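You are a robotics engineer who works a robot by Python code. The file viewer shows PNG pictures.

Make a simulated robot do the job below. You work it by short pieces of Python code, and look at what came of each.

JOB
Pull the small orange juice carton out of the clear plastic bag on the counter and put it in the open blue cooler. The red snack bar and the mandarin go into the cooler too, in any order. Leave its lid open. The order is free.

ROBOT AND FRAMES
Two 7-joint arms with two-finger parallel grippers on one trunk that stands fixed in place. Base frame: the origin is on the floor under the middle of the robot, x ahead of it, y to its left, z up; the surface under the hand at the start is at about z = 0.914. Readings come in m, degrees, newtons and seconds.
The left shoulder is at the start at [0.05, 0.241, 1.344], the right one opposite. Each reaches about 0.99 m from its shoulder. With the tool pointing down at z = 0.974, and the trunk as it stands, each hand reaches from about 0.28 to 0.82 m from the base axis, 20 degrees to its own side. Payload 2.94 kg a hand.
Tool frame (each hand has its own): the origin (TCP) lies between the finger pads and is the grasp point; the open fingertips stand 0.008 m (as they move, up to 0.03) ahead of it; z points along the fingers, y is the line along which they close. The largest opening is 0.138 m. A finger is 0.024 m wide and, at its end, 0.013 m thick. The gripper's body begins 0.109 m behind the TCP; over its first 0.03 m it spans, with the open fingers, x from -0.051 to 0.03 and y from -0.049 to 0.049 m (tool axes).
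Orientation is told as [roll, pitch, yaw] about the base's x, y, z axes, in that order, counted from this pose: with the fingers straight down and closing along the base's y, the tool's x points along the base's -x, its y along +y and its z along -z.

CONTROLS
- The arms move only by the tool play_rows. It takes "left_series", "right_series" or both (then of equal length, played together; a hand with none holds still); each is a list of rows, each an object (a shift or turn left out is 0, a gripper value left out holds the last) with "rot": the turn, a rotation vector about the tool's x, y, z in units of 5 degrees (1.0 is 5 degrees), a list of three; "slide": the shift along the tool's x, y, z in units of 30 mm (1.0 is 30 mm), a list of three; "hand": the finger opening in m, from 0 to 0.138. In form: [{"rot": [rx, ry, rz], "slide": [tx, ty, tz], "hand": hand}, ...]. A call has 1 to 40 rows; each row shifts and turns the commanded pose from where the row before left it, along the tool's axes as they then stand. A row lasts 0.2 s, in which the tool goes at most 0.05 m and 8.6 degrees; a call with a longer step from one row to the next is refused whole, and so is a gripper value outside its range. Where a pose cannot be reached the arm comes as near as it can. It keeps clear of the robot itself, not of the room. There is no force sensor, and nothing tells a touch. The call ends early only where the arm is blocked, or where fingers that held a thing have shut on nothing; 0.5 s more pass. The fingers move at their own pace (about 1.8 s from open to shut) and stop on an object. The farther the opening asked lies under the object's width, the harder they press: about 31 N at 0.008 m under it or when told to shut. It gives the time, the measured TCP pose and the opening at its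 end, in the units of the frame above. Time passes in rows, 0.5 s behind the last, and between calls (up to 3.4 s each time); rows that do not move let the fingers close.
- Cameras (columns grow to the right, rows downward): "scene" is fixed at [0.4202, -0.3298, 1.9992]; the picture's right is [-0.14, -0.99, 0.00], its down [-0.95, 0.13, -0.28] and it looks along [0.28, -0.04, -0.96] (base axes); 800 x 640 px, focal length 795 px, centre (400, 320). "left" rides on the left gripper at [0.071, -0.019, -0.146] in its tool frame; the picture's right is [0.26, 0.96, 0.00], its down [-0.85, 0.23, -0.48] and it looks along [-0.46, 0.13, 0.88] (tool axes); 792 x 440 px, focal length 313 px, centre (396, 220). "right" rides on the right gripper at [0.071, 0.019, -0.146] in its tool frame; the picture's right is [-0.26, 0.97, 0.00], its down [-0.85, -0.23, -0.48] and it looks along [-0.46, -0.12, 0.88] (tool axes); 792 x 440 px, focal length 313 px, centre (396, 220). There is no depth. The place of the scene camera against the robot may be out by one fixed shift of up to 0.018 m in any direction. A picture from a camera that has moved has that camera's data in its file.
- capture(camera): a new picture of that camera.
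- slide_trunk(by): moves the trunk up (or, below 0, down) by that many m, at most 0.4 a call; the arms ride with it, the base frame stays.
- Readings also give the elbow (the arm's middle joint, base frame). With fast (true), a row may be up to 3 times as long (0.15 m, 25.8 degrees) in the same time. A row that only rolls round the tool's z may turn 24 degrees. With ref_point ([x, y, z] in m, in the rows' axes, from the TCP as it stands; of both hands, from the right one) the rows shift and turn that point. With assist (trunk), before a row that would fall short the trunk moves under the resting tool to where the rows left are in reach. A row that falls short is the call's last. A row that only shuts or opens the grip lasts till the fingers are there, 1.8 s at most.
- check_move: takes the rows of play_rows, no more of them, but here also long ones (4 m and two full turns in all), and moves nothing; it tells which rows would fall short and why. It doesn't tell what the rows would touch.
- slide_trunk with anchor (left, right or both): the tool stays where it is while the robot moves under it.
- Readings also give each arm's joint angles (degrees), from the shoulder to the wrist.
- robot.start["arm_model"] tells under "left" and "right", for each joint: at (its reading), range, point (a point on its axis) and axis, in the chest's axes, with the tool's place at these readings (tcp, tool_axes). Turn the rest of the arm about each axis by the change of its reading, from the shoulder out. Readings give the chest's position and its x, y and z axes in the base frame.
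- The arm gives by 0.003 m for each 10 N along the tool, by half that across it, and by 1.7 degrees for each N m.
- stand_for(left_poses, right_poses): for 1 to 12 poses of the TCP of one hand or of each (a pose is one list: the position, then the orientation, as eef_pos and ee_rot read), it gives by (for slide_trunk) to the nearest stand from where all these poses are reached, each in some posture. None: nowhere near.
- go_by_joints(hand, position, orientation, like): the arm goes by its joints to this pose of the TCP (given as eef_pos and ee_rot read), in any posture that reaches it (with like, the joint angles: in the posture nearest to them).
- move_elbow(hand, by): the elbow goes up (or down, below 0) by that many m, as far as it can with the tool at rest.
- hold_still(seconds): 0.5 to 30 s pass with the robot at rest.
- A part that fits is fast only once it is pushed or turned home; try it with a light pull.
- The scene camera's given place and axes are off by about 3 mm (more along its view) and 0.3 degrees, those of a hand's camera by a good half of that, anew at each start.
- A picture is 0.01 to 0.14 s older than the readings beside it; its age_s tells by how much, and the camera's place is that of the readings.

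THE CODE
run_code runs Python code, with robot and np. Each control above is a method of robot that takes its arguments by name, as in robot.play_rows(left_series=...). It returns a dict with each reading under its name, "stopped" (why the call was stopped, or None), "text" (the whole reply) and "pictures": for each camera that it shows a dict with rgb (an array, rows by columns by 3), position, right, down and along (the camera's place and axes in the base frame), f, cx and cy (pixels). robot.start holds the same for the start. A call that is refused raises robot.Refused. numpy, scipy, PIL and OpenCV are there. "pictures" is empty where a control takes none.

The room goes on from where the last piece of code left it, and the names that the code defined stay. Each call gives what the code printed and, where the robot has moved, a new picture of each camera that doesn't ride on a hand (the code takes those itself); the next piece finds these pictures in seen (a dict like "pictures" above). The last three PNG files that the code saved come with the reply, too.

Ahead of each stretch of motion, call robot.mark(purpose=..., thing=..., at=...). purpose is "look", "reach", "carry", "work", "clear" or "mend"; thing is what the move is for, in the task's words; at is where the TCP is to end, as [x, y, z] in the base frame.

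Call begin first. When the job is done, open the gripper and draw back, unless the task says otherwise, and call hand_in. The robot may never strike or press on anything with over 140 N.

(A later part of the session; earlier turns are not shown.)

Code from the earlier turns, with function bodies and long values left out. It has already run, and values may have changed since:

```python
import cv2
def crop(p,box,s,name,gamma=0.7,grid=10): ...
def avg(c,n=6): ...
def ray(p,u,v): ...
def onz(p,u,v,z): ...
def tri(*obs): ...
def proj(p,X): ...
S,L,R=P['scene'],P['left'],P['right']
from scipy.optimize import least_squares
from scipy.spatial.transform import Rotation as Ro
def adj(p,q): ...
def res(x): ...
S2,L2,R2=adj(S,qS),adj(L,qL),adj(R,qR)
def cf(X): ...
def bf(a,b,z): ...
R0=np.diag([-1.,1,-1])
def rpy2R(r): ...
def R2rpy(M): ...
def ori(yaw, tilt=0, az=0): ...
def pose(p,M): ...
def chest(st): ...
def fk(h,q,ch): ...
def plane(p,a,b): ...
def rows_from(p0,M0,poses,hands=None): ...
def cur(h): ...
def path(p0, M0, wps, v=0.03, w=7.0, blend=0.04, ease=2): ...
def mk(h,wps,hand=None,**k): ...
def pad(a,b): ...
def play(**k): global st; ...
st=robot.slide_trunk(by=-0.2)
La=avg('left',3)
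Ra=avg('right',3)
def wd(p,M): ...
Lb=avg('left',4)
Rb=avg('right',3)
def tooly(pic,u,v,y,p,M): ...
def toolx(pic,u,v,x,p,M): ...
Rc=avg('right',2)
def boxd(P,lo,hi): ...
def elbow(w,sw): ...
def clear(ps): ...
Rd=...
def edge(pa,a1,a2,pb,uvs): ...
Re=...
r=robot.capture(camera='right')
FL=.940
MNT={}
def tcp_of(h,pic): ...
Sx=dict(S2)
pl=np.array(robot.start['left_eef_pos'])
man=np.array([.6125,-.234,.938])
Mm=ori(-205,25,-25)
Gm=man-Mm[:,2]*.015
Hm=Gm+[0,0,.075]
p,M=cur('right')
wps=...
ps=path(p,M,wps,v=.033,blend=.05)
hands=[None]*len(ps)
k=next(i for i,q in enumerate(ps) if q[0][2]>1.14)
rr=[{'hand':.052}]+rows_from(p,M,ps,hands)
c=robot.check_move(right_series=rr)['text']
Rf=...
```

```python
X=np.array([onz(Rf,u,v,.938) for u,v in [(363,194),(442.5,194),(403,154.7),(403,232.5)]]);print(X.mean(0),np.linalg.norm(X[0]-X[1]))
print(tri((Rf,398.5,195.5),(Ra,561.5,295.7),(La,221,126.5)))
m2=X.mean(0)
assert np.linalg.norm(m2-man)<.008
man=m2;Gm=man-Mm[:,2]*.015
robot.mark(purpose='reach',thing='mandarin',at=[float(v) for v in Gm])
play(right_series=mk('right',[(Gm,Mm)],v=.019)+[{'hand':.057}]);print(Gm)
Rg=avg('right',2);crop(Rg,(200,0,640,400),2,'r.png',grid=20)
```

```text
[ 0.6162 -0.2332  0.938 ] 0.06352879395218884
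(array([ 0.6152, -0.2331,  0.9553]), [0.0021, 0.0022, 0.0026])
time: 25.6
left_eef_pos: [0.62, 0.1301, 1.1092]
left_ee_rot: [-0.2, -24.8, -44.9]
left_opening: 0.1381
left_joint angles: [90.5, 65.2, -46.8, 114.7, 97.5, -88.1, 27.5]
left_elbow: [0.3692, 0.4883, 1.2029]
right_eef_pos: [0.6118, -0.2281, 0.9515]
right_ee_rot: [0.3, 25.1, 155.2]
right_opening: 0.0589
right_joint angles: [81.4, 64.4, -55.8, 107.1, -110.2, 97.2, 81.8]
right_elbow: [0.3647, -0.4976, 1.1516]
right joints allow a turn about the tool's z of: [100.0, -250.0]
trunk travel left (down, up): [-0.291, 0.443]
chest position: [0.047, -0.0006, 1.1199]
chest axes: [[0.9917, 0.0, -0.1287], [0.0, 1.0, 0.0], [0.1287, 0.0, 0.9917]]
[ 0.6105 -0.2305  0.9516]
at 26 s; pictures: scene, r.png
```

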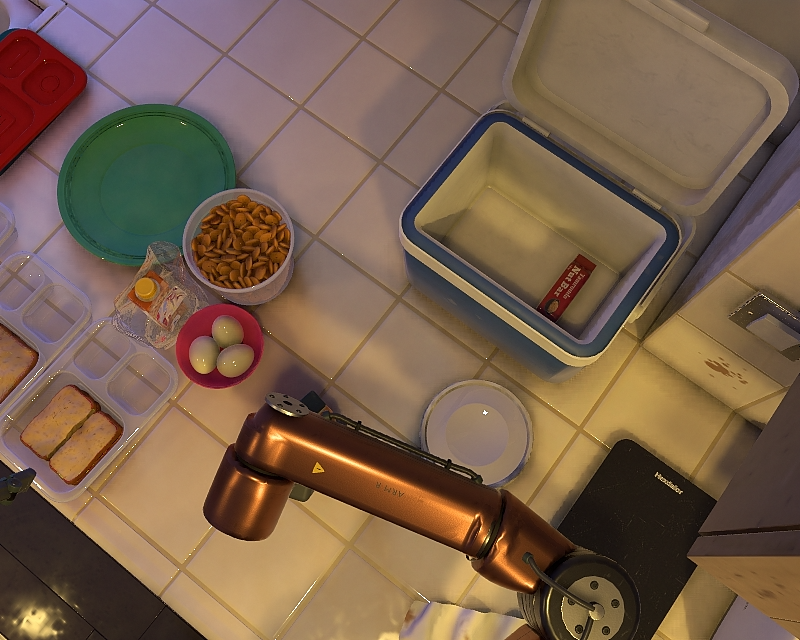

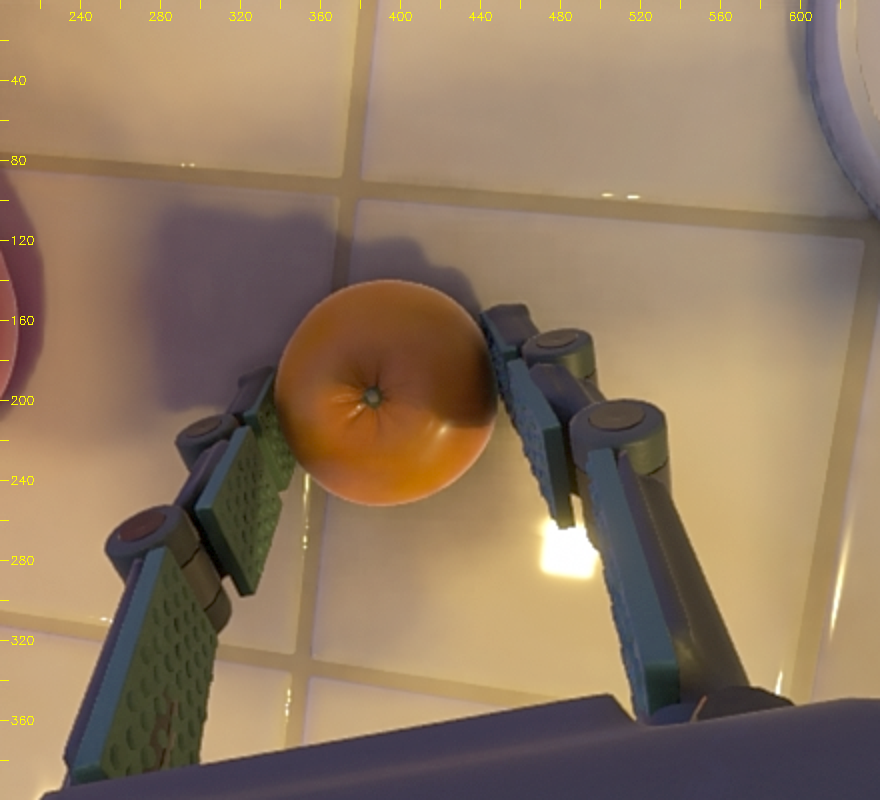

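```python
p,M=cur('right')
Gp=bf(.981,.212,p[2]+FL-.914+.0005)
wps=[(p+[0,0,.05],Mm),(bf(.74,.26,1.16),Mm),(bf(.935,.212,1.16),Mm),(bf(.972,.212,1.055),Mm),(Gp,Mm)]
ps=path(p,M,wps,v=.03,blend=.05,ease=3);clear(ps);print(np.array([cf(q[0]) for q in ps]))
rr=rows_from(p,M,ps,[.054]+[None]*(len(ps)-1))
c=robot.check_move(right_series=rr)['text'];print(c)
if c.startswith('every'):
    robot.mark(purpose='carry',thing='mandarin',at=[float(v) for v in Gp])
    play(right_series=rr);print(Gp)
    Rh=avg('right',3);crop(Rh,(0,0,792,440),2,'r.png',grid=20);print(tcp_of('right',Rh)[0])
```

```text
-30 cabinet, wall, toaster, -reach [ 0.1666  0.2132  0.2673 -0.7277]
0 cabinet, wall, toaster, -reach [ 0.1128  0.2119  0.2387 -0.7277]
30 cabinet, wall, toaster, -reach [ 0.0942  0.2134  0.3183 -0.7277]
[[0.5939 0.2713 0.9589]
 [0.5939 0.2713 0.9738]
 [0.5965 0.2711 0.9952]
 [0.6105 0.27   1.0195]
 [0.6306 0.2685 1.0414]
 [0.6508 0.2669 1.0632]
 [0.671  0.2653 1.0851]
 [0.6911 0.2638 1.107 ]
 [0.7114 0.2622 1.1287]
 [0.7335 0.2593 1.1456]
 [0.7583 0.2549 1.1561]
 [0.7856 0.2488 1.16  ]
 [0.8146 0.2416 1.16  ]
 [0.8435 0.2345 1.16  ]
 [0.8724 0.2274 1.16  ]
 [0.9006 0.2206 1.1589]
 [0.9238 0.2156 1.1504]
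 [0.9413 0.2127 1.1335]
 [0.9532 0.212  1.1083]
 [0.9629 0.212  1.0802]
 [0.9706 0.212  1.0516]
 [0.9757 0.212  1.0224]
 [0.9784 0.212  1.0002]
 [0.9801 0.212  0.9854]
 [0.981  0.212  0.978 ]]
every row is in reach
time: 27.5
left_eef_pos: [0.6201, 0.1302, 1.109]
left_ee_rot: [-0.2, -24.7, -44.8]
left_opening: 0.1381
left_joint angles: [90.5, 65.2, -46.8, 114.7, 97.5, -88.1, 27.6]
left_elbow: [0.3692, 0.4883, 1.2029]
right_eef_pos: [0.6579, -0.282, 1.0752]
right_ee_rot: [-0.3, 24.5, 154.9]
right_opening: 0.0544
right_joint angles: [89.9, 68.1, -51.1, 92.1, -103.9, 102.1, 65.1]
right_elbow: [0.3567, -0.4987, 1.2029]
right joints allow a turn about the tool's z of: [110.0, -230.0]
trunk travel left (down, up): [-0.291, 0.443]
chest position: [0.0472, -0.0006, 1.1199]
chest axes: [[0.9917, 0.0, -0.1289], [0.0, 1.0, 0.0], [0.1289, 0.0, 0.9917]]
stopped in row 7 (right hand): the held thing left the tool; the commanded pose is now the measured one
[ 0.8436 -0.5438  0.978 ]
[ 0.655  -0.2825  1.0746]
at 27 s; pictures: scene, r.png
```

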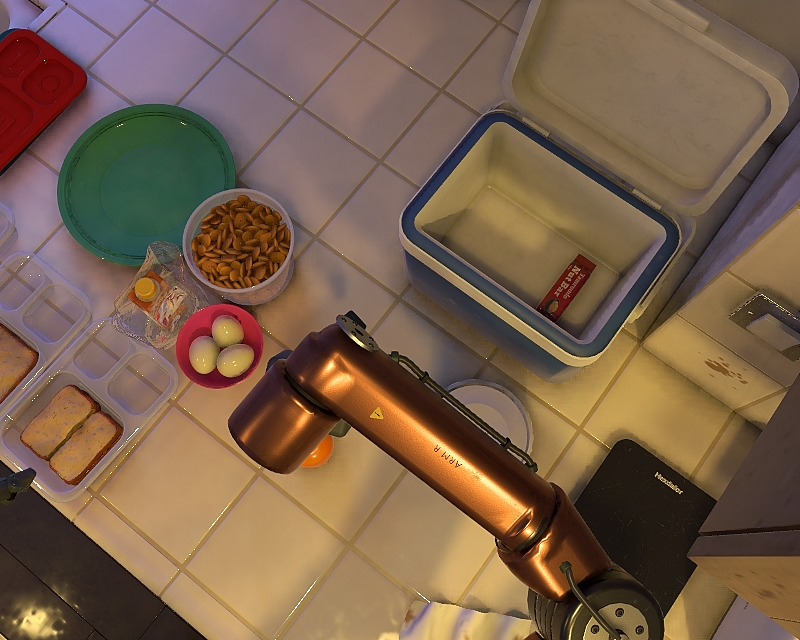

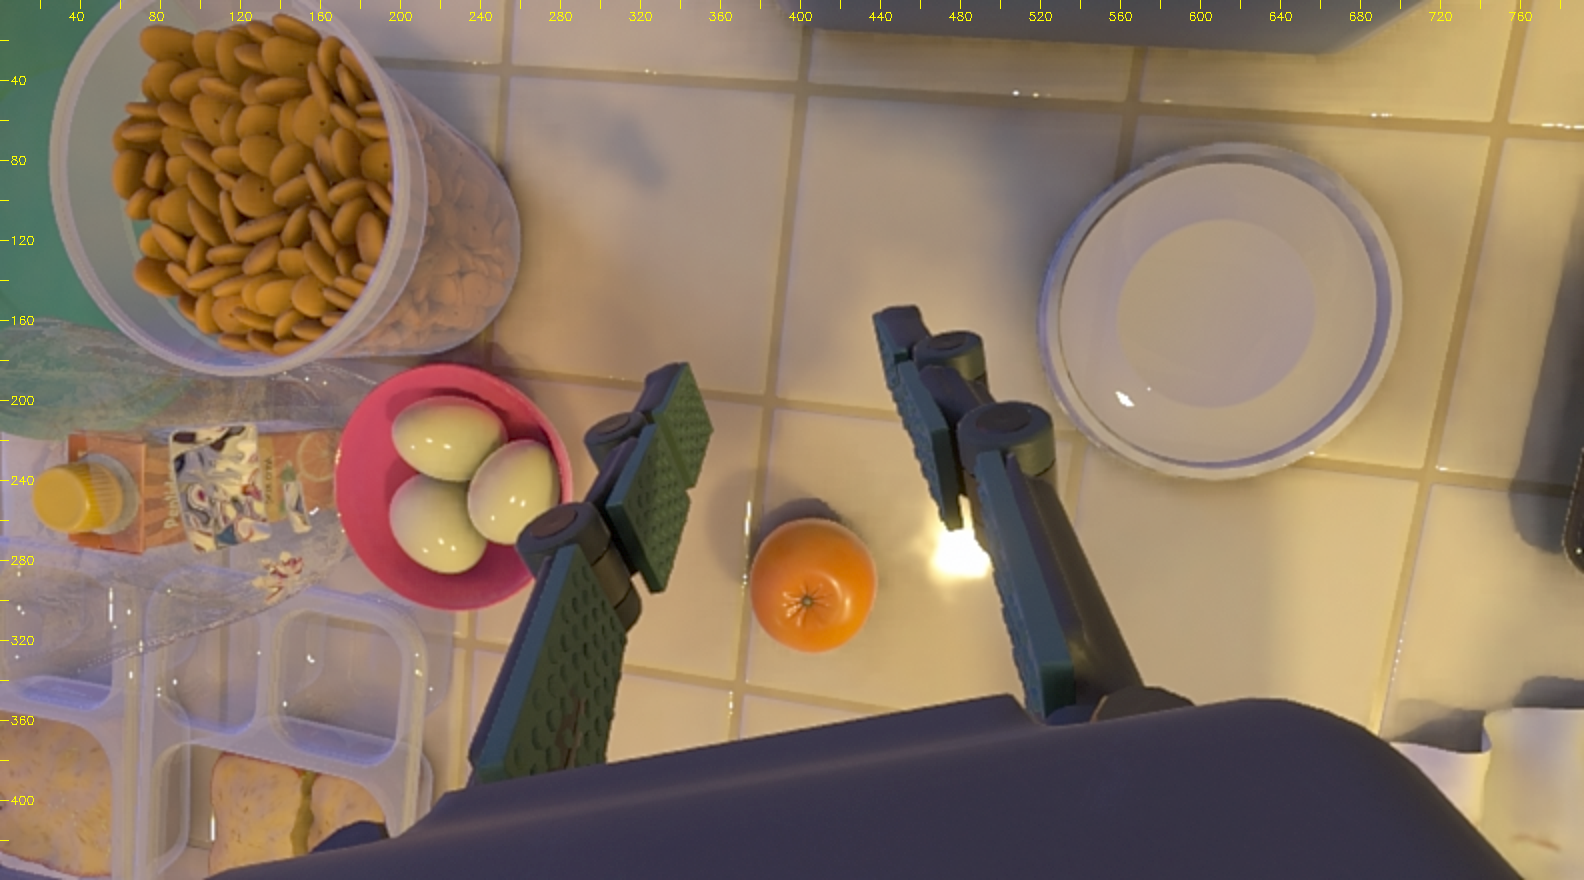

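```python
def sil(pic,c,r):
    a=pic['rgb'].astype(float);hsv=cv2.cvtColor(pic['rgb'],cv2.COLOR_RGB2HSV)
    m=((hsv[...,1]>175)&(hsv[...,0]<22)&(a[...,0]>45)).astype(np.uint8)
    yy,xx=np.mgrid[:m.shape[0],:m.shape[1]];m[(xx-c[0])**2+(yy-c[1])**2>r*r]=0
    m=cv2.morphologyEx(m,cv2.MORPH_OPEN,np.ones((3,3)))
    cs=max(cv2.findContours(m,cv2.RETR_EXTERNAL,cv2.CHAIN_APPROX_NONE)[0],key=cv2.contourArea)
    h=cv2.convexHull(cs)[:,0].astype(float)+.5;d=h-h.mean(0);return h+.8*d/np.linalg.norm(d,axis=1)[:,None]
def eres(c,a,b,views):
    out=[]
    for pic,pts in views:
        for u,v in pts:
            o,d=ray(pic,u,v);s=np.array([1/a,1/a,1/b]);o=(o-c)*s;d=d*s;d/=np.linalg.norm(d)
            out.append((np.linalg.norm(np.cross(o,d))-1)*a*1000)
    return np.array(out)
for nm,pic,c,r in [('Ra',Ra,(555,286),30),('R',R,(512,223),22),('L',L,(290,95),30),('Rf',Rf,(403,194),50),('Rg',Rg,(393,196),66),('Rh',Rh,(407,292),42)]:
    v=[(pic,sil(pic,c,r))]
    s=least_squares(lambda x:np.r_[eres(np.array([x[0],x[1],.914+x[3]]),x[2],x[3],v),(x[3]-.023)*300],[*onz(pic,*c,.937)[:2],.03,.023],x_scale=.01)
    print(nm,s.x,np.std(s.fun).round(2))
    if nm=='Rg':
        pg,Mg=tcp_of('right',Rg);print(' in tool',Mg.T@(np.array([s.x[0],s.x[1],.914+s.x[3]])-pg))
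Rh2=avg('right',3);Lh=avg('left',3)
crop(Rg,(280,120,540,320),5,'r.png',gamma=.5)
crop(Rh2,(280,120,540,340),5,'r2.png',gamma=.5)
crop(Lh,(0,100,300,340),4,'l.png',gamma=.6)
```

```text
Ra [ 0.599  -0.2397  0.0308  0.0317] 1.06
R [ 0.6038 -0.2363  0.0319  0.0329] 1.02
L [ 0.6127 -0.236   0.0323  0.0263] 0.8
Rf [ 0.6158 -0.2329  0.0311  0.0235] 0.36
Rg [ 0.6179 -0.2297  0.0308  0.0232] 0.35
 in tool [ 0.0025 -0.0016  0.0164]
Rh [ 0.5922 -0.2245  0.0313  0.0263] 0.41
at 27 s; pictures: r.png, r2.png, l.png
```

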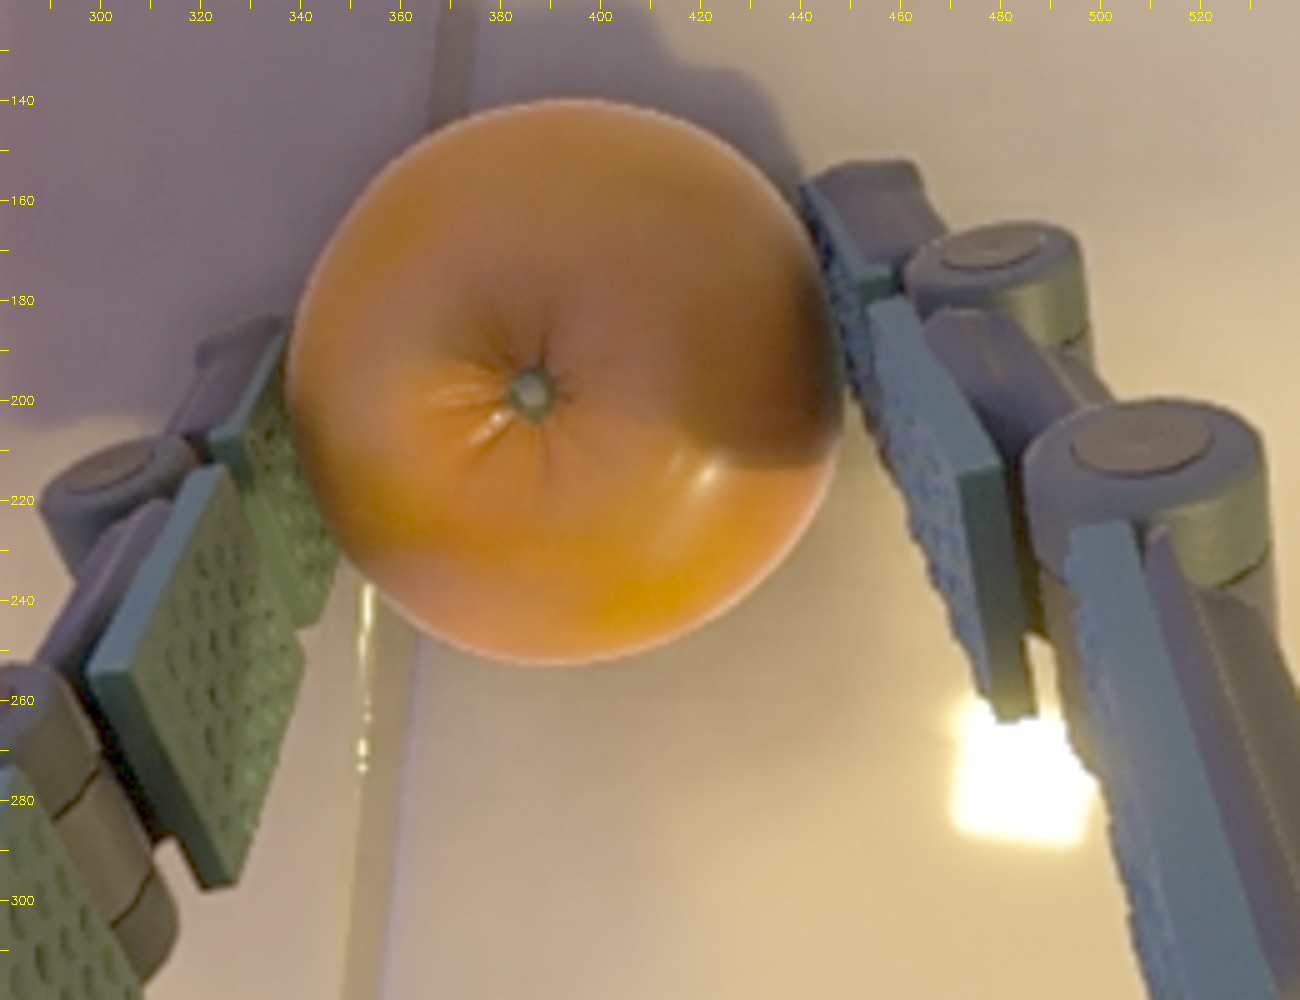

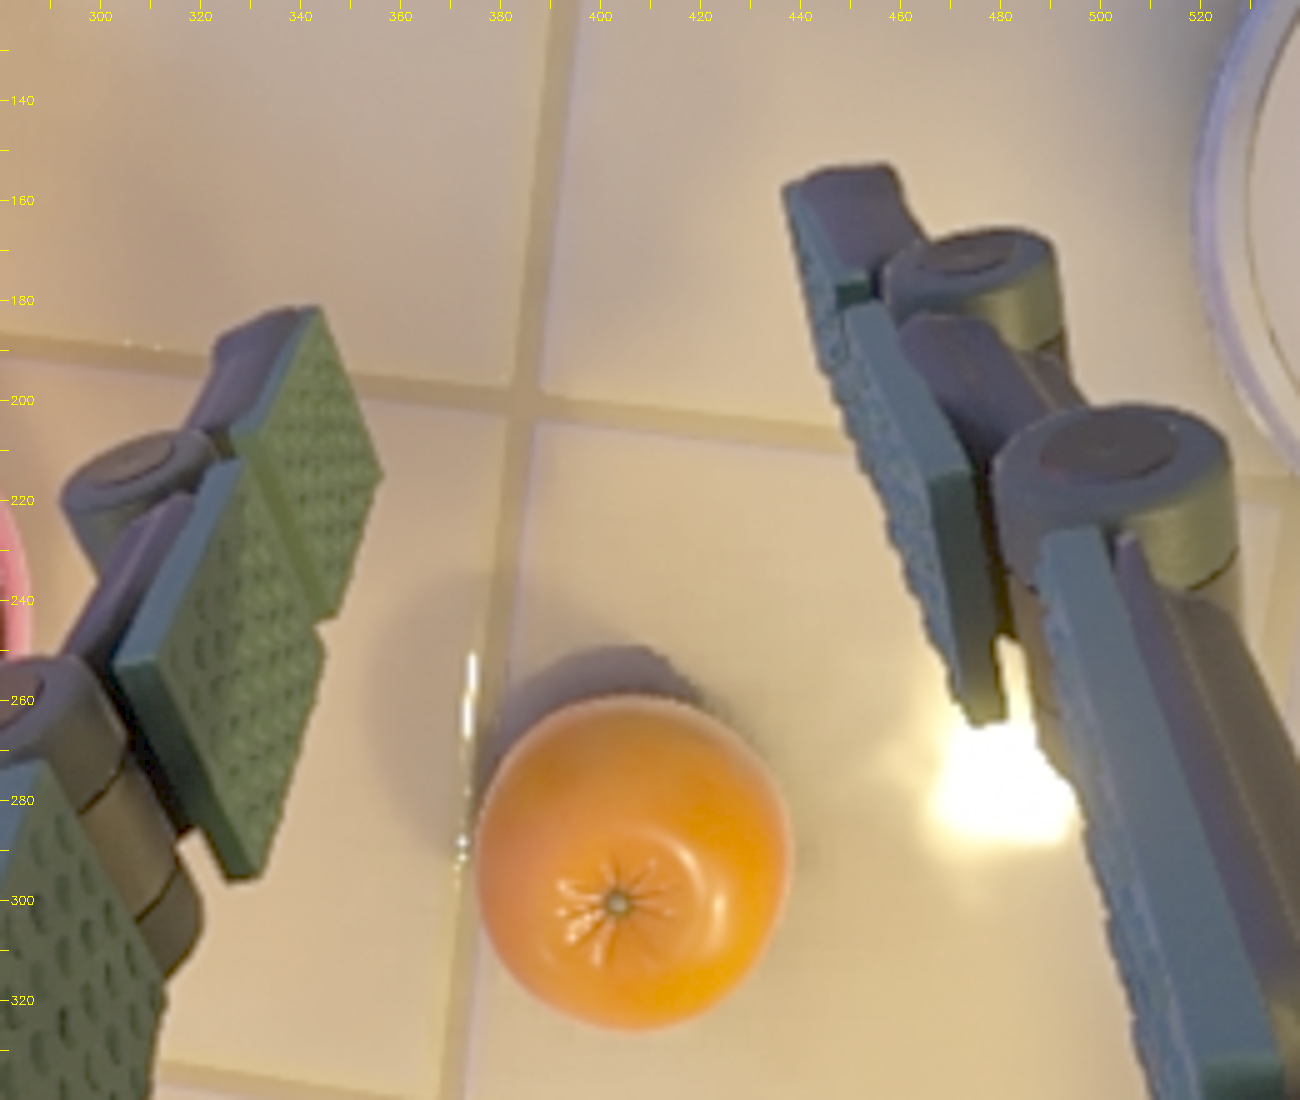

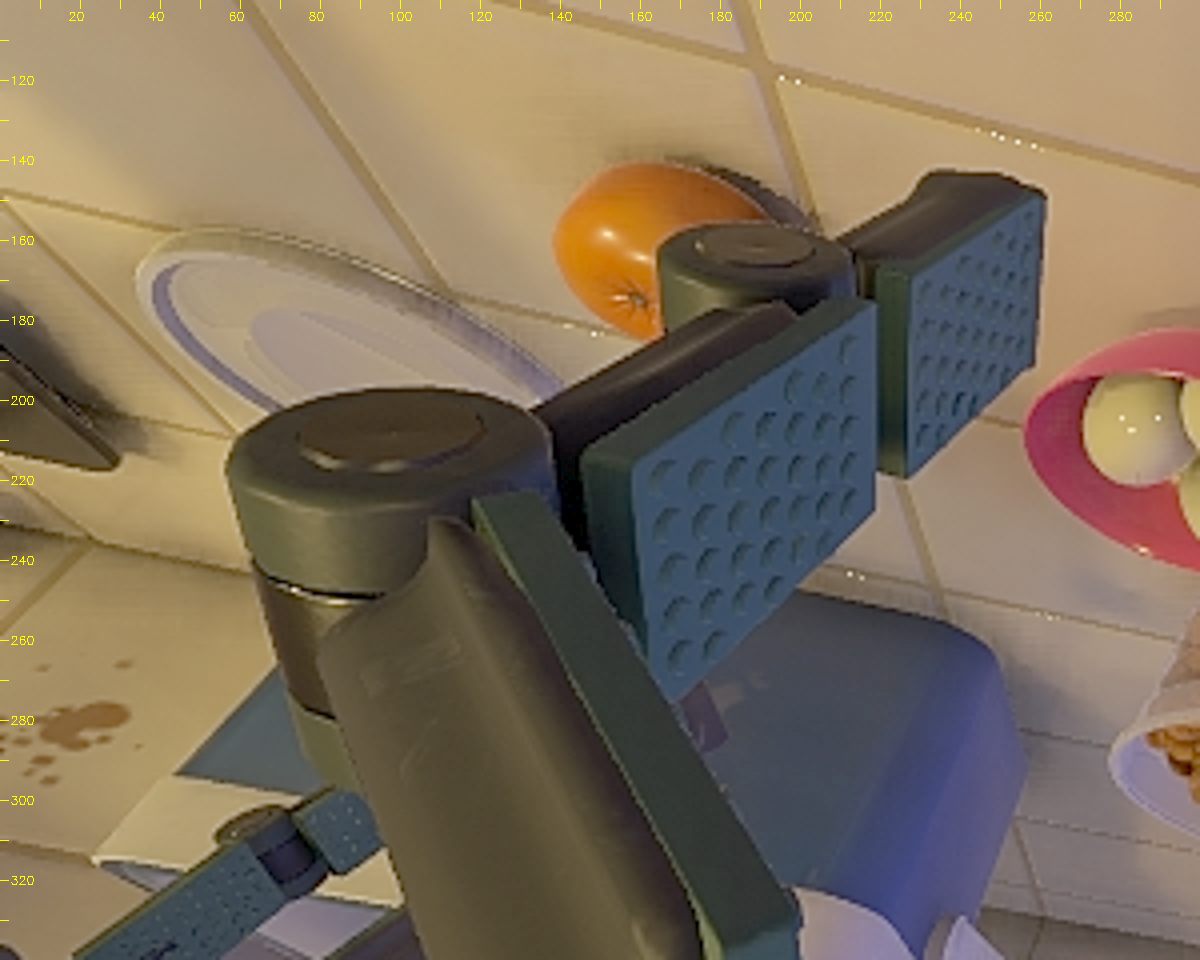

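```python
T={'position':MNT['right'][0],'right':MNT['right'][1][:,0],'down':MNT['right'][1][:,1],'along':MNT['right'][1][:,2],'f':313.1,'cx':396,'cy':220}
T0=dict(T);T0['position']=np.array([.071,.019,-.146])
print(T['position'])
for TT in (T,T0):
  for op,pts in [(.138,[(266,214,-1),(284,248,-1),(525,149,1),(528,191,1)]),(.095,[(308.5,193.5,-1),(324,226.5,-1),(474,151,1)]),(.0544,[(343.5,181,-1),(356.5,215,-1),(436,157,1),(330,207,-1),(347,243,-1),(447.5,177,1),(311,253,-1),(332,295,-1),(466,216,1)])]:
    print(op,[tooly(TT,u,v,s*op/2,np.zeros(3),np.eye(3))[[0,2]] for u,v,s in pts])
print(tri((Rh2,403.7,300.7),(Lh,158,175)))
for pic,uv in [(Rf,(385.5,119.5)),(Rg,(374.5,94)),(Rh2,(384.5,200.5)),(Ra,(531,308)),(R,(499.3,244))]: print(onz(pic,*uv,.914))
print(tri((Rf,385.5,119.5),(Rg,374.5,94),(Rh2,384.5,200.5),(Ra,531,308)))
print(tri((Rf,368,294.5),(Rg,350.5,333),(Rh2,368.5,343.5),(Lh,191,117),(La,329,89.5)))
for h in ('left','right'):
    pic=robot.capture(camera=h)['pictures'][h];print(pic['position'],tcp_of(h,pic)[0],st[h+'_eef_pos'])
```

```text
[ 0.0721  0.0187 -0.1442]
0.138 [array([0.0155, 0.0063]), array([-0.0073,  0.0064]), array([0.0147, 0.0072]), array([-0.0084,  0.0074])]
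0.095 [array([0.0162, 0.0195]), array([-0.007,  0.021]), array([0.0147, 0.0233])]
0.0544 [array([0.0164, 0.0247]), array([-0.0068,  0.0255]), array([0.0146, 0.03  ]), array([ 0.0185, -0.0135]), array([-0.004 , -0.0104]), array([ 0.0241, -0.0266]), array([ 0.0184, -0.0509]), array([-0.0026, -0.0503]), array([ 0.0275, -0.0663])]
0.138 [array([0.0141, 0.0051]), array([-0.0088,  0.0052]), array([0.014 , 0.0044]), array([-0.009 ,  0.0046])]
0.095 [array([0.0148, 0.0185]), array([-0.0086,  0.02  ]), array([0.0142, 0.0196])]
0.0544 [array([0.0149, 0.0241]), array([-0.0085,  0.0249]), array([0.0157, 0.0215]), array([ 0.017 , -0.0144]), array([-0.0057, -0.0113]), array([ 0.0248, -0.0329]), array([ 0.0169, -0.052 ]), array([-0.0042, -0.0514]), array([ 0.0281, -0.0711])]
(array([ 0.5893, -0.2235,  0.9582]), [0.0026, 0.0026])
[ 0.6767 -0.26    0.914 ]
[ 0.6771 -0.2592  0.914 ]
[ 0.6773 -0.2608  0.914 ]
[ 0.6702 -0.266   0.914 ]
[ 0.6719 -0.2602  0.914 ]
(array([ 0.6792, -0.2608,  0.9055]), [0.0005, 0.0014, 0.0016, 0.0026])
(array([ 0.5661, -0.1501,  0.9136]), [0.0005, 0.0017, 0.0019, 0.0025, 0.0024])
[0.5193 0.2061 1.2113] [0.6205 0.1304 1.11  ] [0.6201, 0.1302, 1.109]
[ 0.6519 -0.3031  1.2356] [ 0.655  -0.2825  1.0746] [0.6579, -0.282, 1.0752]
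at 27 s; pictures: none, as the robot has not moved
```

```python
G={'S':(S,'s',{(0,0):(331.3,381.8),(-1,0):(259.5,471.3),(0,-1):(420.3,451.5),(1,0):(399.3,297.3),(-1,-1):(350.5,545),(1,-1):(486.5,361.5),(2,1):(381,161.5),(1,1):(315.5,236),(3,1):(441,90),(1,-2):(580,429.5)}),
'L':(L,'l',{(0,0):(274.2,126.8),(-1,0):(352,76.3),(0,-1):(204.5,33.5),(1,-1):(132,92)}),
'La':(La,'l',{(-1,0):(329,89.5),(0,-1):(87,22),(-1,1):(405,211),(1,1):(214,307)}),
'Lh':(Lh,'l',{(-1,0):(191,117),(0,-1):(113,174),(1,-1):(160,211)}),
'R':(R,'r',{(0,0):(499.3,244),(0,-1):(443,213.5),(1,0):(459.3,290),(-1,-1):(484.5,153.5),(1,-1):(404.3,263.5),(0,-2):(378,179)}),
'Ra':(Ra,'r',{(0,0):(531,308),(0,-1):(459,270),(0,-2):(371,229)}),
'Rb':(Rb,'r',{(-1,-1):(441,168),(0,-1):(634,120),(0,-2):(650,302)}),
'Rf':(Rf,'r',{(0,0):(385.5,119.5),(-1,0):(368,294.5),(0,-1):(574,136),(-1,1):(207,272)}),
'Rg':(Rg,'r',{(0,0):(374.5,94),(-1,0):(350.5,333),(0,-1):(638,113)}),
'Rh':(Rh2,'r',{(0,0):(384.5,200.5),(-1,0):(368.5,343.5),(1,0):(402,41),(1,1):(253,32),(1,-1):(567.5,51),(1,-2):(750,63),(0,-2):(713,238),(-1,1):(234,322)}),
'Rd':(Rd,'r',{(3,2):(76.5,151),(2,2):(107,254),(2,3):(22,276)})}
del G['Lh'][2][(1,-1)]
def adjc(p,q):
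    Cm=np.array([p['right'],p['down'],p['along']]).T;return adj(p,np.r_[Cm@q[:3],Cm@q[3:]])
def res2(x,pr=False):
    Q={'s':x[:6],'l':x[6:12],'r':x[12:18]};a0,b0,Pp,th,zp=x[18:23]
    r=list(x[:3]/.01)+list(x[3:6]/.005)+list(x[6:9]/.002)+list(x[9:12]/.0035)+list(x[12:15]/.002)+list(x[15:18]/.0035)+[(zp-.9135)/.001]
    for n,(pic,k,o) in G.items():
        c=adjc(pic,Q[k]);e=[]
        for (i,j),uv in o.items():
            e+=list(proj(c,bf(a0+Pp*(i-th*j),b0+Pp*(j+th*i),zp))-uv)
        if pr:print(n,np.round(e,1))
        r+=e
    return np.array(r)
s=least_squares(res2,np.r_[np.zeros(18),.6607,.2913,.155,0,.914],x_scale=.01,loss='soft_l1');res2(s.x,True)
Q={'scene':s.x[:6],'left':s.x[6:12],'right':s.x[12:18]};print(Q,s.x[18:])
TT=adjc(T,Q['right']);print(TT['position'])
for op,pts in [(.138,[(266,214,-1),(284,248,-1),(525,149,1),(528,191,1)]),(.0544,[(343.5,181,-1),(356.5,215,-1),(436,157,1)])]:
    print(op,[tooly(TT,u,v,sg*op/2,np.zeros(3),np.eye(3))[[0,2]] for u,v,sg in pts])
Rh3=adjc(Rh2,Q['right'])
print(np.mean([onz(Rh3,u,v,.937) for u,v in [(375.5,292),(438.5,291),(406,259),(407,326)]],0),tri((Rh3,403.7,300.7),(adjc(Lh,Q['left']),158,175)))
for nm,pic,pp_ in [('Rb',Rb,[0.4329,-0.2429,1.0155]),('Rc',Rc,[0.4491,-0.2298,0.95]),('Rd',Rd,[0.7655,-0.5714,1.1657]),('Re',Re,[0.7571,-0.6014,0.977]),('Rf',Rf,[0.6077,-0.2316,1.0268]),('Rg',Rg,[0.6118,-0.2281,0.9515]),('Rh',Rh2,[0.6579,-0.282,1.0752])]:
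    M_=tcp_of('right',pic)[1];print(nm,M_.T@(pic['position']-pp_))
```

```text
S [ 0.2  0.2 -0.4  0.6  0.4 -1.3  0.1  0.5 -1.  -0.3  0.9  0.2 -0.7 -0.4
 -0.   0.8  0.4 -0.2 -0.1 -0.6]
L [ 0.   0.9  0.2  0.7 -0.2  0.   0.8 -1.6]
La [ 0.1  0.3 -0.  -1.3  0.1  0.2  1.3  0. ]
Lh [-0.2  0.5 -0.9  0. ]
R [-0.4 -0.  -1.4  0.  -0.5  0.1  2.  -2.   0.2  1.2 -0.6  0.5]
Ra [ 2.7 -0.1 -0.1  1.6  0.7  0.4]
Rb [-8.   2.1  1.3 -0.5 -0.4 -0. ]
Rf [-0.7 -0.8 -0.9 -0.5  0.6 -1.2  0.8 -0.8]
Rg [ 0.5 -1.1  0.6 -0.3  3.1  0.7]
Rh [-0.6 -0.2  0.4  0.1 -1.7  1.9 -1.3  1.9 -2.1  1.8 -0.1  0.8  0.2 -0.3
  0.5 -0.2]
Rd [-0.3  0.1 -0.2 -0.4  0.1 -1.1]
{'scene': array([-0.0066, -0.0092, -0.0045,  0.0023, -0.0013, -0.0022]), 'left': array([ 0.0029,  0.001 , -0.0007, -0.0013,  0.0002,  0.0032]), 'right': array([ 0.0012,  0.0001,  0.0003, -0.0034, -0.0004,  0.002 ])} [ 0.6623  0.2941  0.1567 -0.0034  0.9126]
[ 0.0716  0.0198 -0.144 ]
0.138 [array([0.014, 0.008]), array([-0.0091,  0.008 ]), array([0.0148, 0.0042]), array([-0.008 ,  0.0045])]
0.0544 [array([0.0142, 0.0284]), array([-0.0094,  0.0289]), array([0.0204, 0.0095])]
[ 0.5908 -0.2245  0.937 ] (array([ 0.5894, -0.2231,  0.9576]), [0.0009, 0.0009])
Rb [ 0.0696  0.0191 -0.1455]
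Rc [ 0.071   0.0179 -0.1436]
Rd [ 0.0698  0.0201 -0.1447]
Re [ 0.0706  0.0191 -0.1433]
Rf [ 0.0692  0.0189 -0.1448]
Rg [ 0.0692  0.0192 -0.145 ]
Rh [ 0.0697  0.0203 -0.1447]
at 27 s; pictures: none, as the robot has not moved
```

```python
man=np.array([.5902,-.224,.937]);Mm2=ori(-205,14,-25)
Gm=man-Mm2[:,2]*.0095
robot.mark(purpose='mend',thing='mandarin',at=[float(v) for v in Gm])
rr=mk('right',[(Gm+[0,0,.08],Mm2),(Gm,Mm2)],hand=.09,v=.02,blend=.03);print(len(rr))
play(right_series=rr+[{'hand':.048},{}]);print(Gm)
Ri=avg('right',2);crop(Ri,(280,120,540,320),4,'r.png',gamma=.5)
Li=avg('left',2);crop(Li,(0,100,300,340),4,'l.png',gamma=.6)
```

```text
12
time: 31.8
left_eef_pos: [0.6199, 0.1302, 1.1093]
left_ee_rot: [-0.1, -24.8, -44.9]
left_opening: 0.1381
left_joint angles: [90.4, 65.2, -46.9, 114.7, 97.4, -88.1, 27.5]
left_elbow: [0.3684, 0.4856, 1.1982]
right_eef_pos: [0.5871, -0.2236, 0.9464]
right_ee_rot: [0.0, 14.0, 155.1]
right_opening: 0.0563
right_joint angles: [81.6, 65.4, -57.2, 103.1, -99.4, 96.4, 79.0]
right_elbow: [0.3656, -0.4992, 1.1547]
right joints allow a turn about the tool's z of: [90.0, -250.0]
trunk travel left (down, up): [-0.291, 0.443]
chest position: [0.0455, -0.0006, 1.1221]
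chest axes: [[0.9918, 0.0, -0.128], [0.0, 1.0, 0.0], [0.128, 0.0, 0.9918]]
[ 0.5881 -0.223   0.9462]
at 32 s; pictures: scene, r.png, l.png
```

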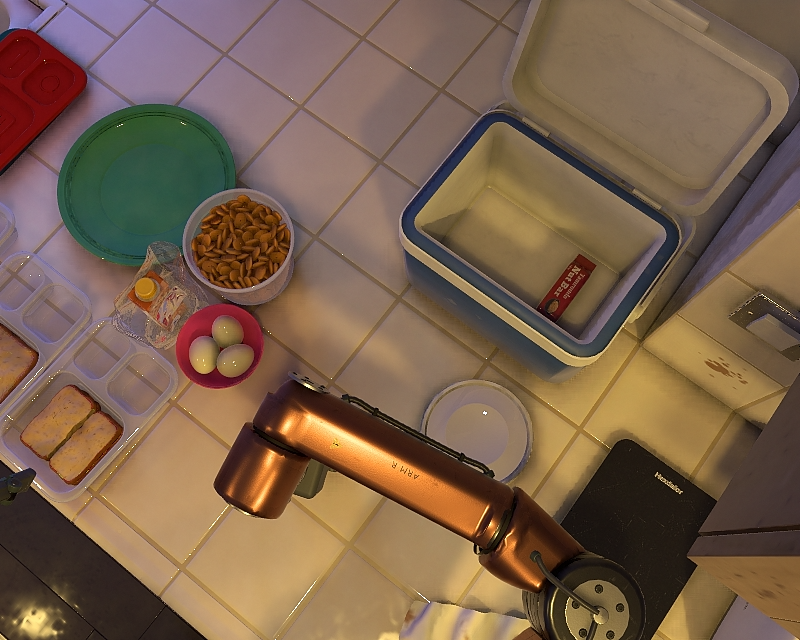

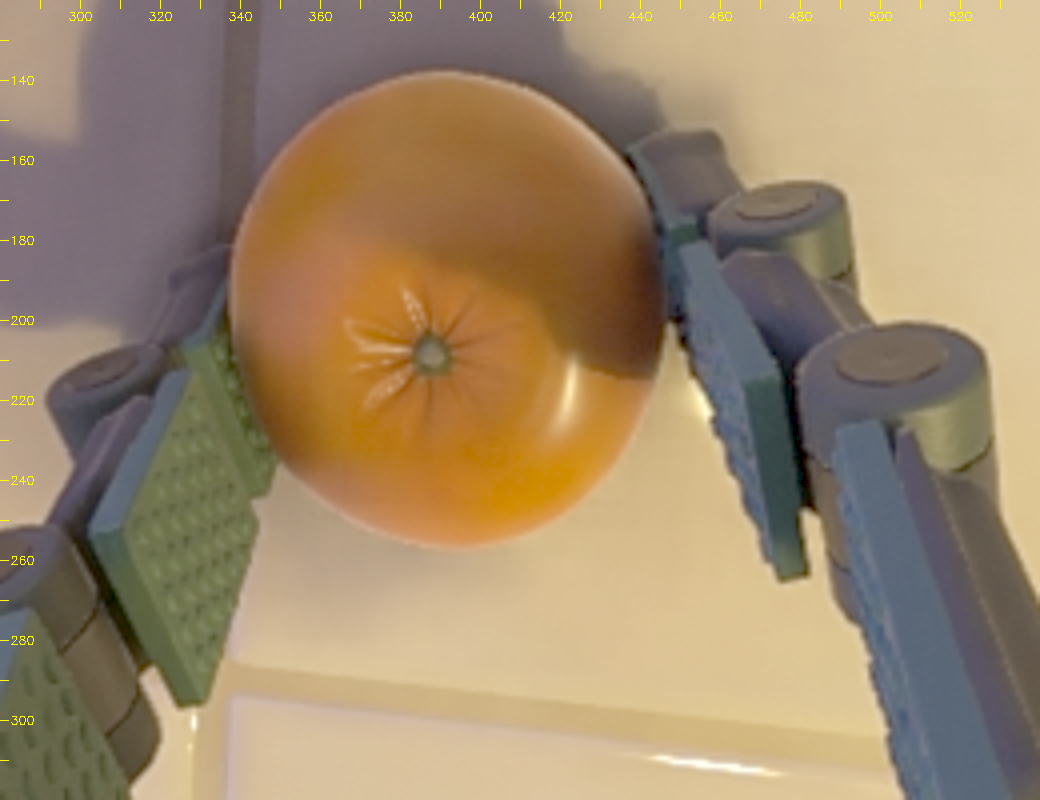

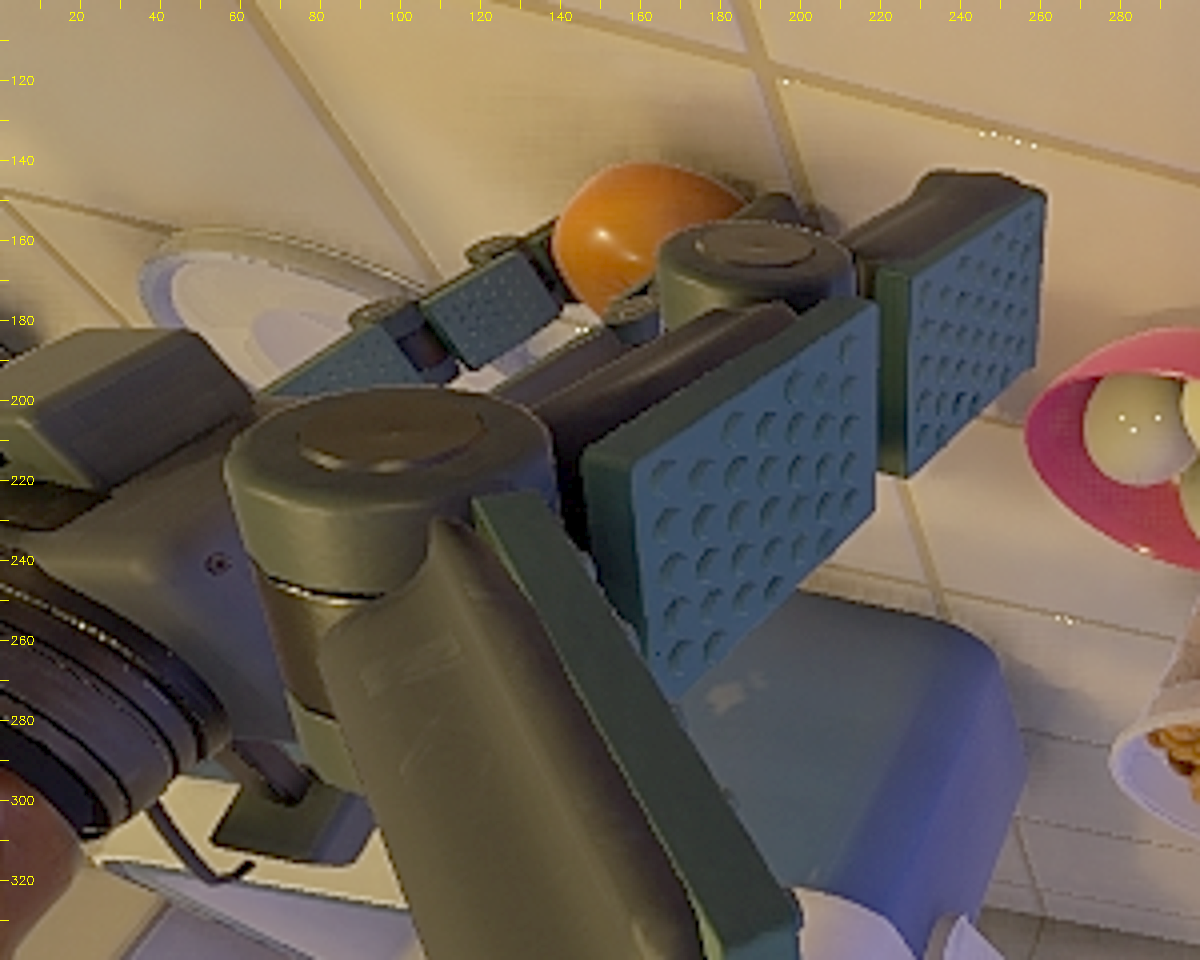

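```python
p,M=cur('right');zg=p[2]
Gp=bf(.981,.212,zg+FL-.914+.001)
robot.mark(purpose='carry',thing='mandarin',at=[float(v) for v in Gp])
play(right_series=mk('right',[(p+[0,0,.03],Mm2)],v=.015))
Rj=avg('right',2);crop(Rj,(280,120,540,320),4,'r.png',gamma=.5)
```

```text
time: 33.3
left_eef_pos: [0.6202, 0.1302, 1.1091]
left_ee_rot: [-0.1, -24.8, -44.9]
left_opening: 0.1381
left_joint angles: [90.4, 65.2, -46.9, 114.7, 97.4, -88.1, 27.5]
left_elbow: [0.3684, 0.4856, 1.1982]
right_eef_pos: [0.5884, -0.2225, 0.9753]
right_ee_rot: [0.0, 14.0, 155.1]
right_opening: 0.0563
right_joint angles: [84.2, 65.5, -56.0, 101.9, -97.4, 99.0, 78.2]
right_elbow: [0.3639, -0.4958, 1.1704]
right joints allow a turn about the tool's z of: [90.0, -250.0]
trunk travel left (down, up): [-0.291, 0.443]
chest position: [0.0458, -0.0006, 1.1221]
chest axes: [[0.9917, 0.0, -0.1283], [0.0, 1.0, 0.0], [0.1283, 0.0, 0.9917]]
at 33 s; pictures: scene, r.png
```

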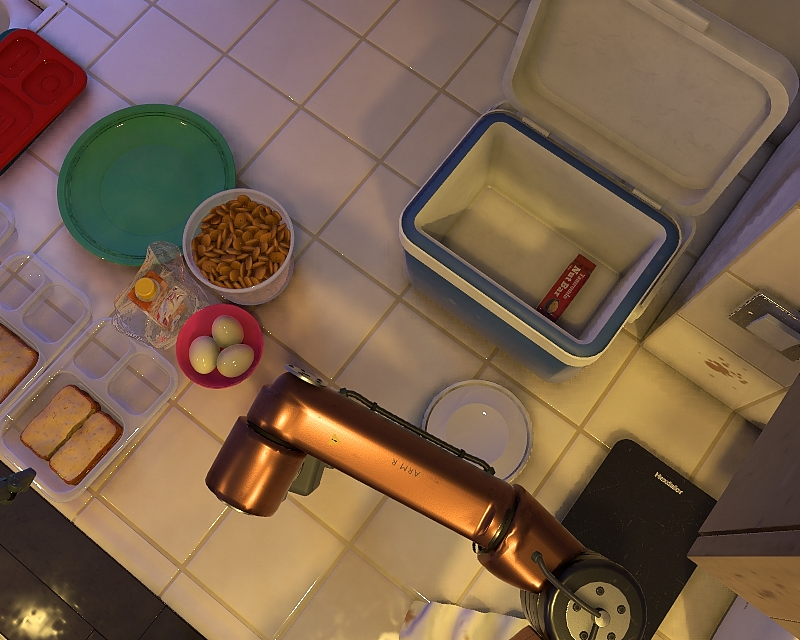

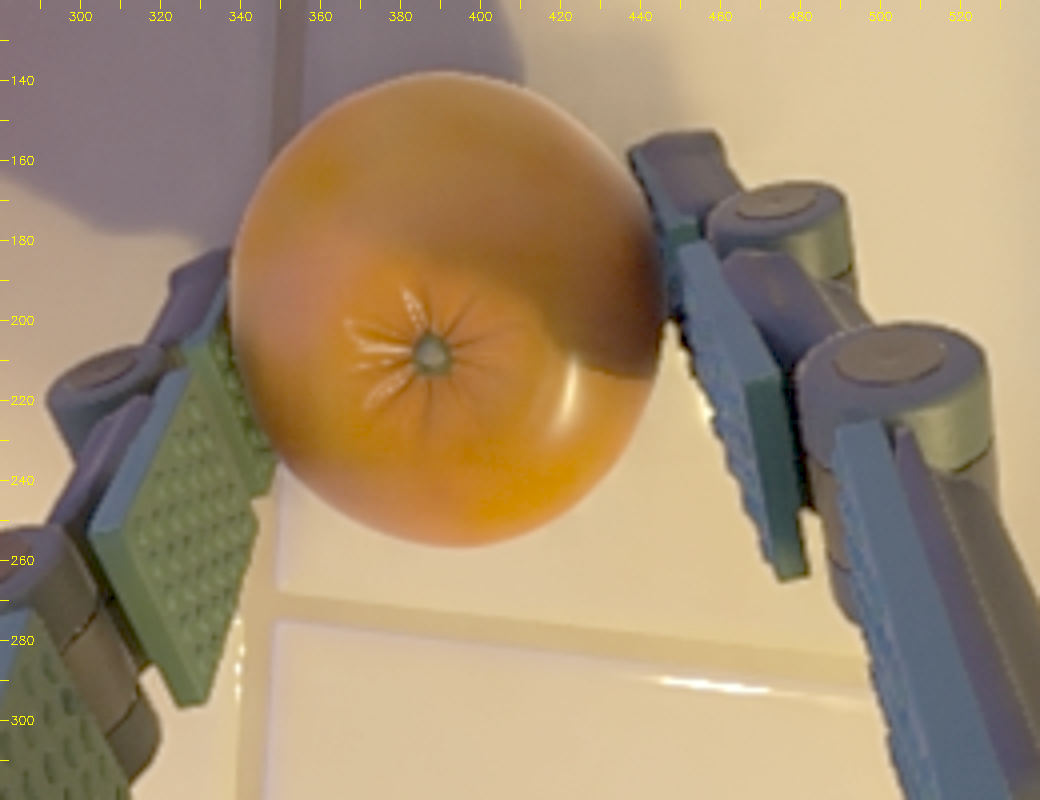

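```python
p,M=cur('right');Mm=ori(-205,24.5,-25)
Gp=bf(.981,.208,.973)
wps=[(bf(.74,.26,1.158),Mm),(bf(.935,.208,1.158),Mm),(bf(.970,.208,1.055),Mm),(Gp,Mm)]
ps=path(p,M,wps,v=.03,blend=.05,ease=3);clear(ps)
rr=rows_from(p,M,ps)
c=robot.check_move(right_series=rr)['text'];print(c)
if c.startswith('every'):
    robot.mark(purpose='carry',thing='mandarin',at=[float(v) for v in Gp])
    play(right_series=rr);print(Gp)
    Rk=avg('right',3);crop(Rk,(0,0,792,440),2,'r.png',grid=20);print(tcp_of('right',Rk)[0])
```

```text
-30 cabinet, wall, toaster, -reach [ 0.1661  0.2096  0.2655 -0.7265]
0 cabinet, wall, toaster, -reach [ 0.1127  0.2084  0.2408 -0.7265]
30 cabinet, wall, toaster, -reach [ 0.0935  0.2099  0.3158 -0.7265]
every row is in reach
time: 39.0
left_eef_pos: [0.6201, 0.1299, 1.1092]
left_ee_rot: [-0.1, -24.8, -44.9]
left_opening: 0.1381
left_joint angles: [90.4, 65.2, -46.9, 114.7, 97.4, -88.1, 27.5]
left_elbow: [0.3684, 0.4856, 1.1982]
right_eef_pos: [0.8382, -0.549, 0.9731]
right_ee_rot: [0.0, 24.9, 155.0]
right_opening: 0.0563
right_joint angles: [86.8, 57.6, -55.0, 26.1, -107.2, 74.9, 11.5]
right_elbow: [0.3961, -0.4569, 1.1623]
right joints allow a turn about the tool's z of: [160.0, -180.0]
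trunk travel left (down, up): [-0.291, 0.443]
chest position: [0.0457, -0.0008, 1.1221]
chest axes: [[0.9917, 0.0, -0.1282], [0.0, 1.0, 0.0002], [0.1282, -0.0002, 0.9917]]
[ 0.8407 -0.5466  0.973 ]
[ 0.8348 -0.5486  0.972 ]
at 39 s; pictures: scene, r.png
```

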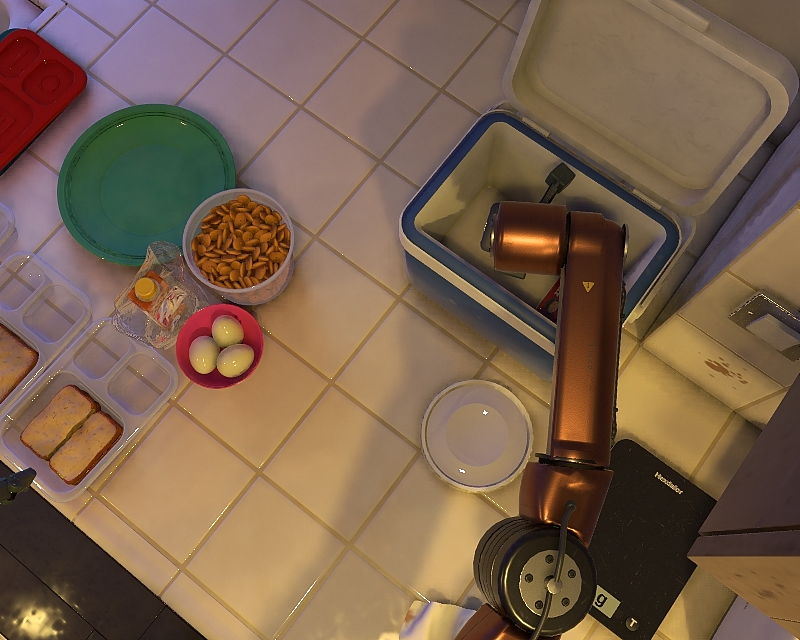

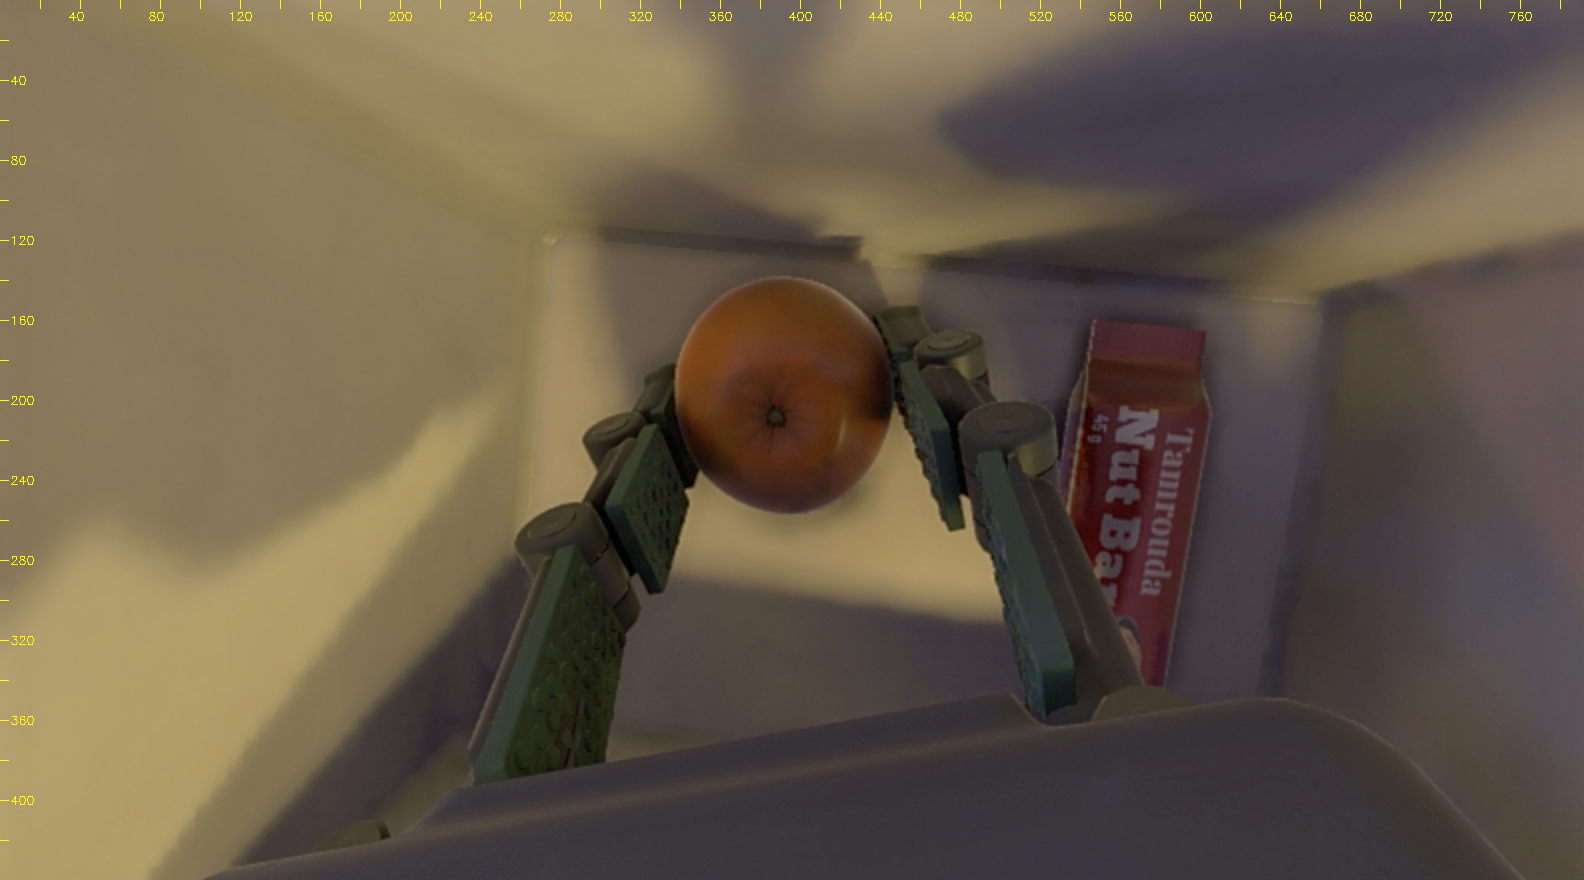

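```python
cS=adjc(S,Q['scene']);cL,cLa,cLb=[adjc(x,Q['left']) for x in (L,La,Lb)];cRh=Rh3
def t_(n,*o):
    X=tri(*o);print(n,X[0],cf(X[0]),X[1]);return X[0]
cap=t_('cap',(cS,144.3,286.3),(cL,379.3,259.3),(cLb,361.2,283),(cRh,31.5,249.5))
c00=t_('c00',(cS,148.5,312.5),(cLa,383.5,340),(cLb,352.3,259.5),(cRh,72,276))
c01=t_('c01',(cS,127.3,295.5),(cL,396.5,255),(cLa,397.5,359),(cLb,379,265),(cRh,35,273))
c10=t_('c10',(cS,170,287.5),(cLa,347,357),(cRh,71.5,217.5))
c11=t_('c11',(cS,150.5,270.5),(cRh,35,216))
t_('bag far hi-b',(cS,148,247),(cL,366,285),(cLb,378,303))
t_('bag near hi-b',(cS,113,302),(cL,405,260),(cLb,393,254))
t_('bag near lo-b',(cS,113,322),(cL,412.5,233),(cLb,330,260))
t_('label',(cS,175,286),(cLa,341,350),(cRh,86,216))
def cropf(p,box,s,name,**k):
    crop(p,box,s,name,**k)
cropf(Rh2,(0,140,200,350),5,'r.png',gamma=.9)
Sm=avg('scene',12);a=Sm['rgb'].astype(float);Sm['rgb']=np.clip((a-30)*1.7,0,255).astype(np.uint8)
cropf(Sm,(100,230,220,360),8,'s.png',gamma=1)
Lm=avg('left',12);a=Lm['rgb'].astype(float);Lm['rgb']=np.clip((a-40)*2,0,255).astype(np.uint8)
cropf(Lm,(310,190,430,330),8,'l.png',gamma=1)
```

```text
cap [ 0.8073 -0.0418  1.0334] [0.6004 0.5413 1.0334] [0.0004, 0.0003, 0.0006, 0.0005]
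c00 [ 0.7783 -0.0382  1.0174] [0.5773 0.5233 1.0174] [0.0026, 0.0025, 0.0024, 0.0024]
c01 [ 0.8028 -0.0137  1.0179] [0.5773 0.558  1.0179] [0.001, 0.0005, 0.002, 0.003, 0.0017]
c10 [ 0.8103 -0.0709  1.0207] [0.6231 0.5228 1.0207] [0.004, 0.0026, 0.0034]
c11 [ 0.8344 -0.0468  1.0198] [0.6231 0.5569 1.0198] [0.0008, 0.0008]
bag far hi-b [ 0.86   -0.0505  1.0382] [0.6438 0.5724 1.0382] [0.0009, 0.0011, 0.0004]
bag near hi-b [0.8058 0.0061 1.0063] [0.5655 0.5741 1.0063] [0.0048, 0.009, 0.0053]
bag near lo-b [ 0.7377 -0.0125  1.0553] [0.5305 0.5128 1.0553] [0.0184, 0.0058, 0.0163]
label [ 0.8102 -0.0768  1.0148] [0.6272 0.5186 1.0148] [0.001, 0.0008, 0.0009]
at 39 s; pictures: r.png, s.png, l.png
```

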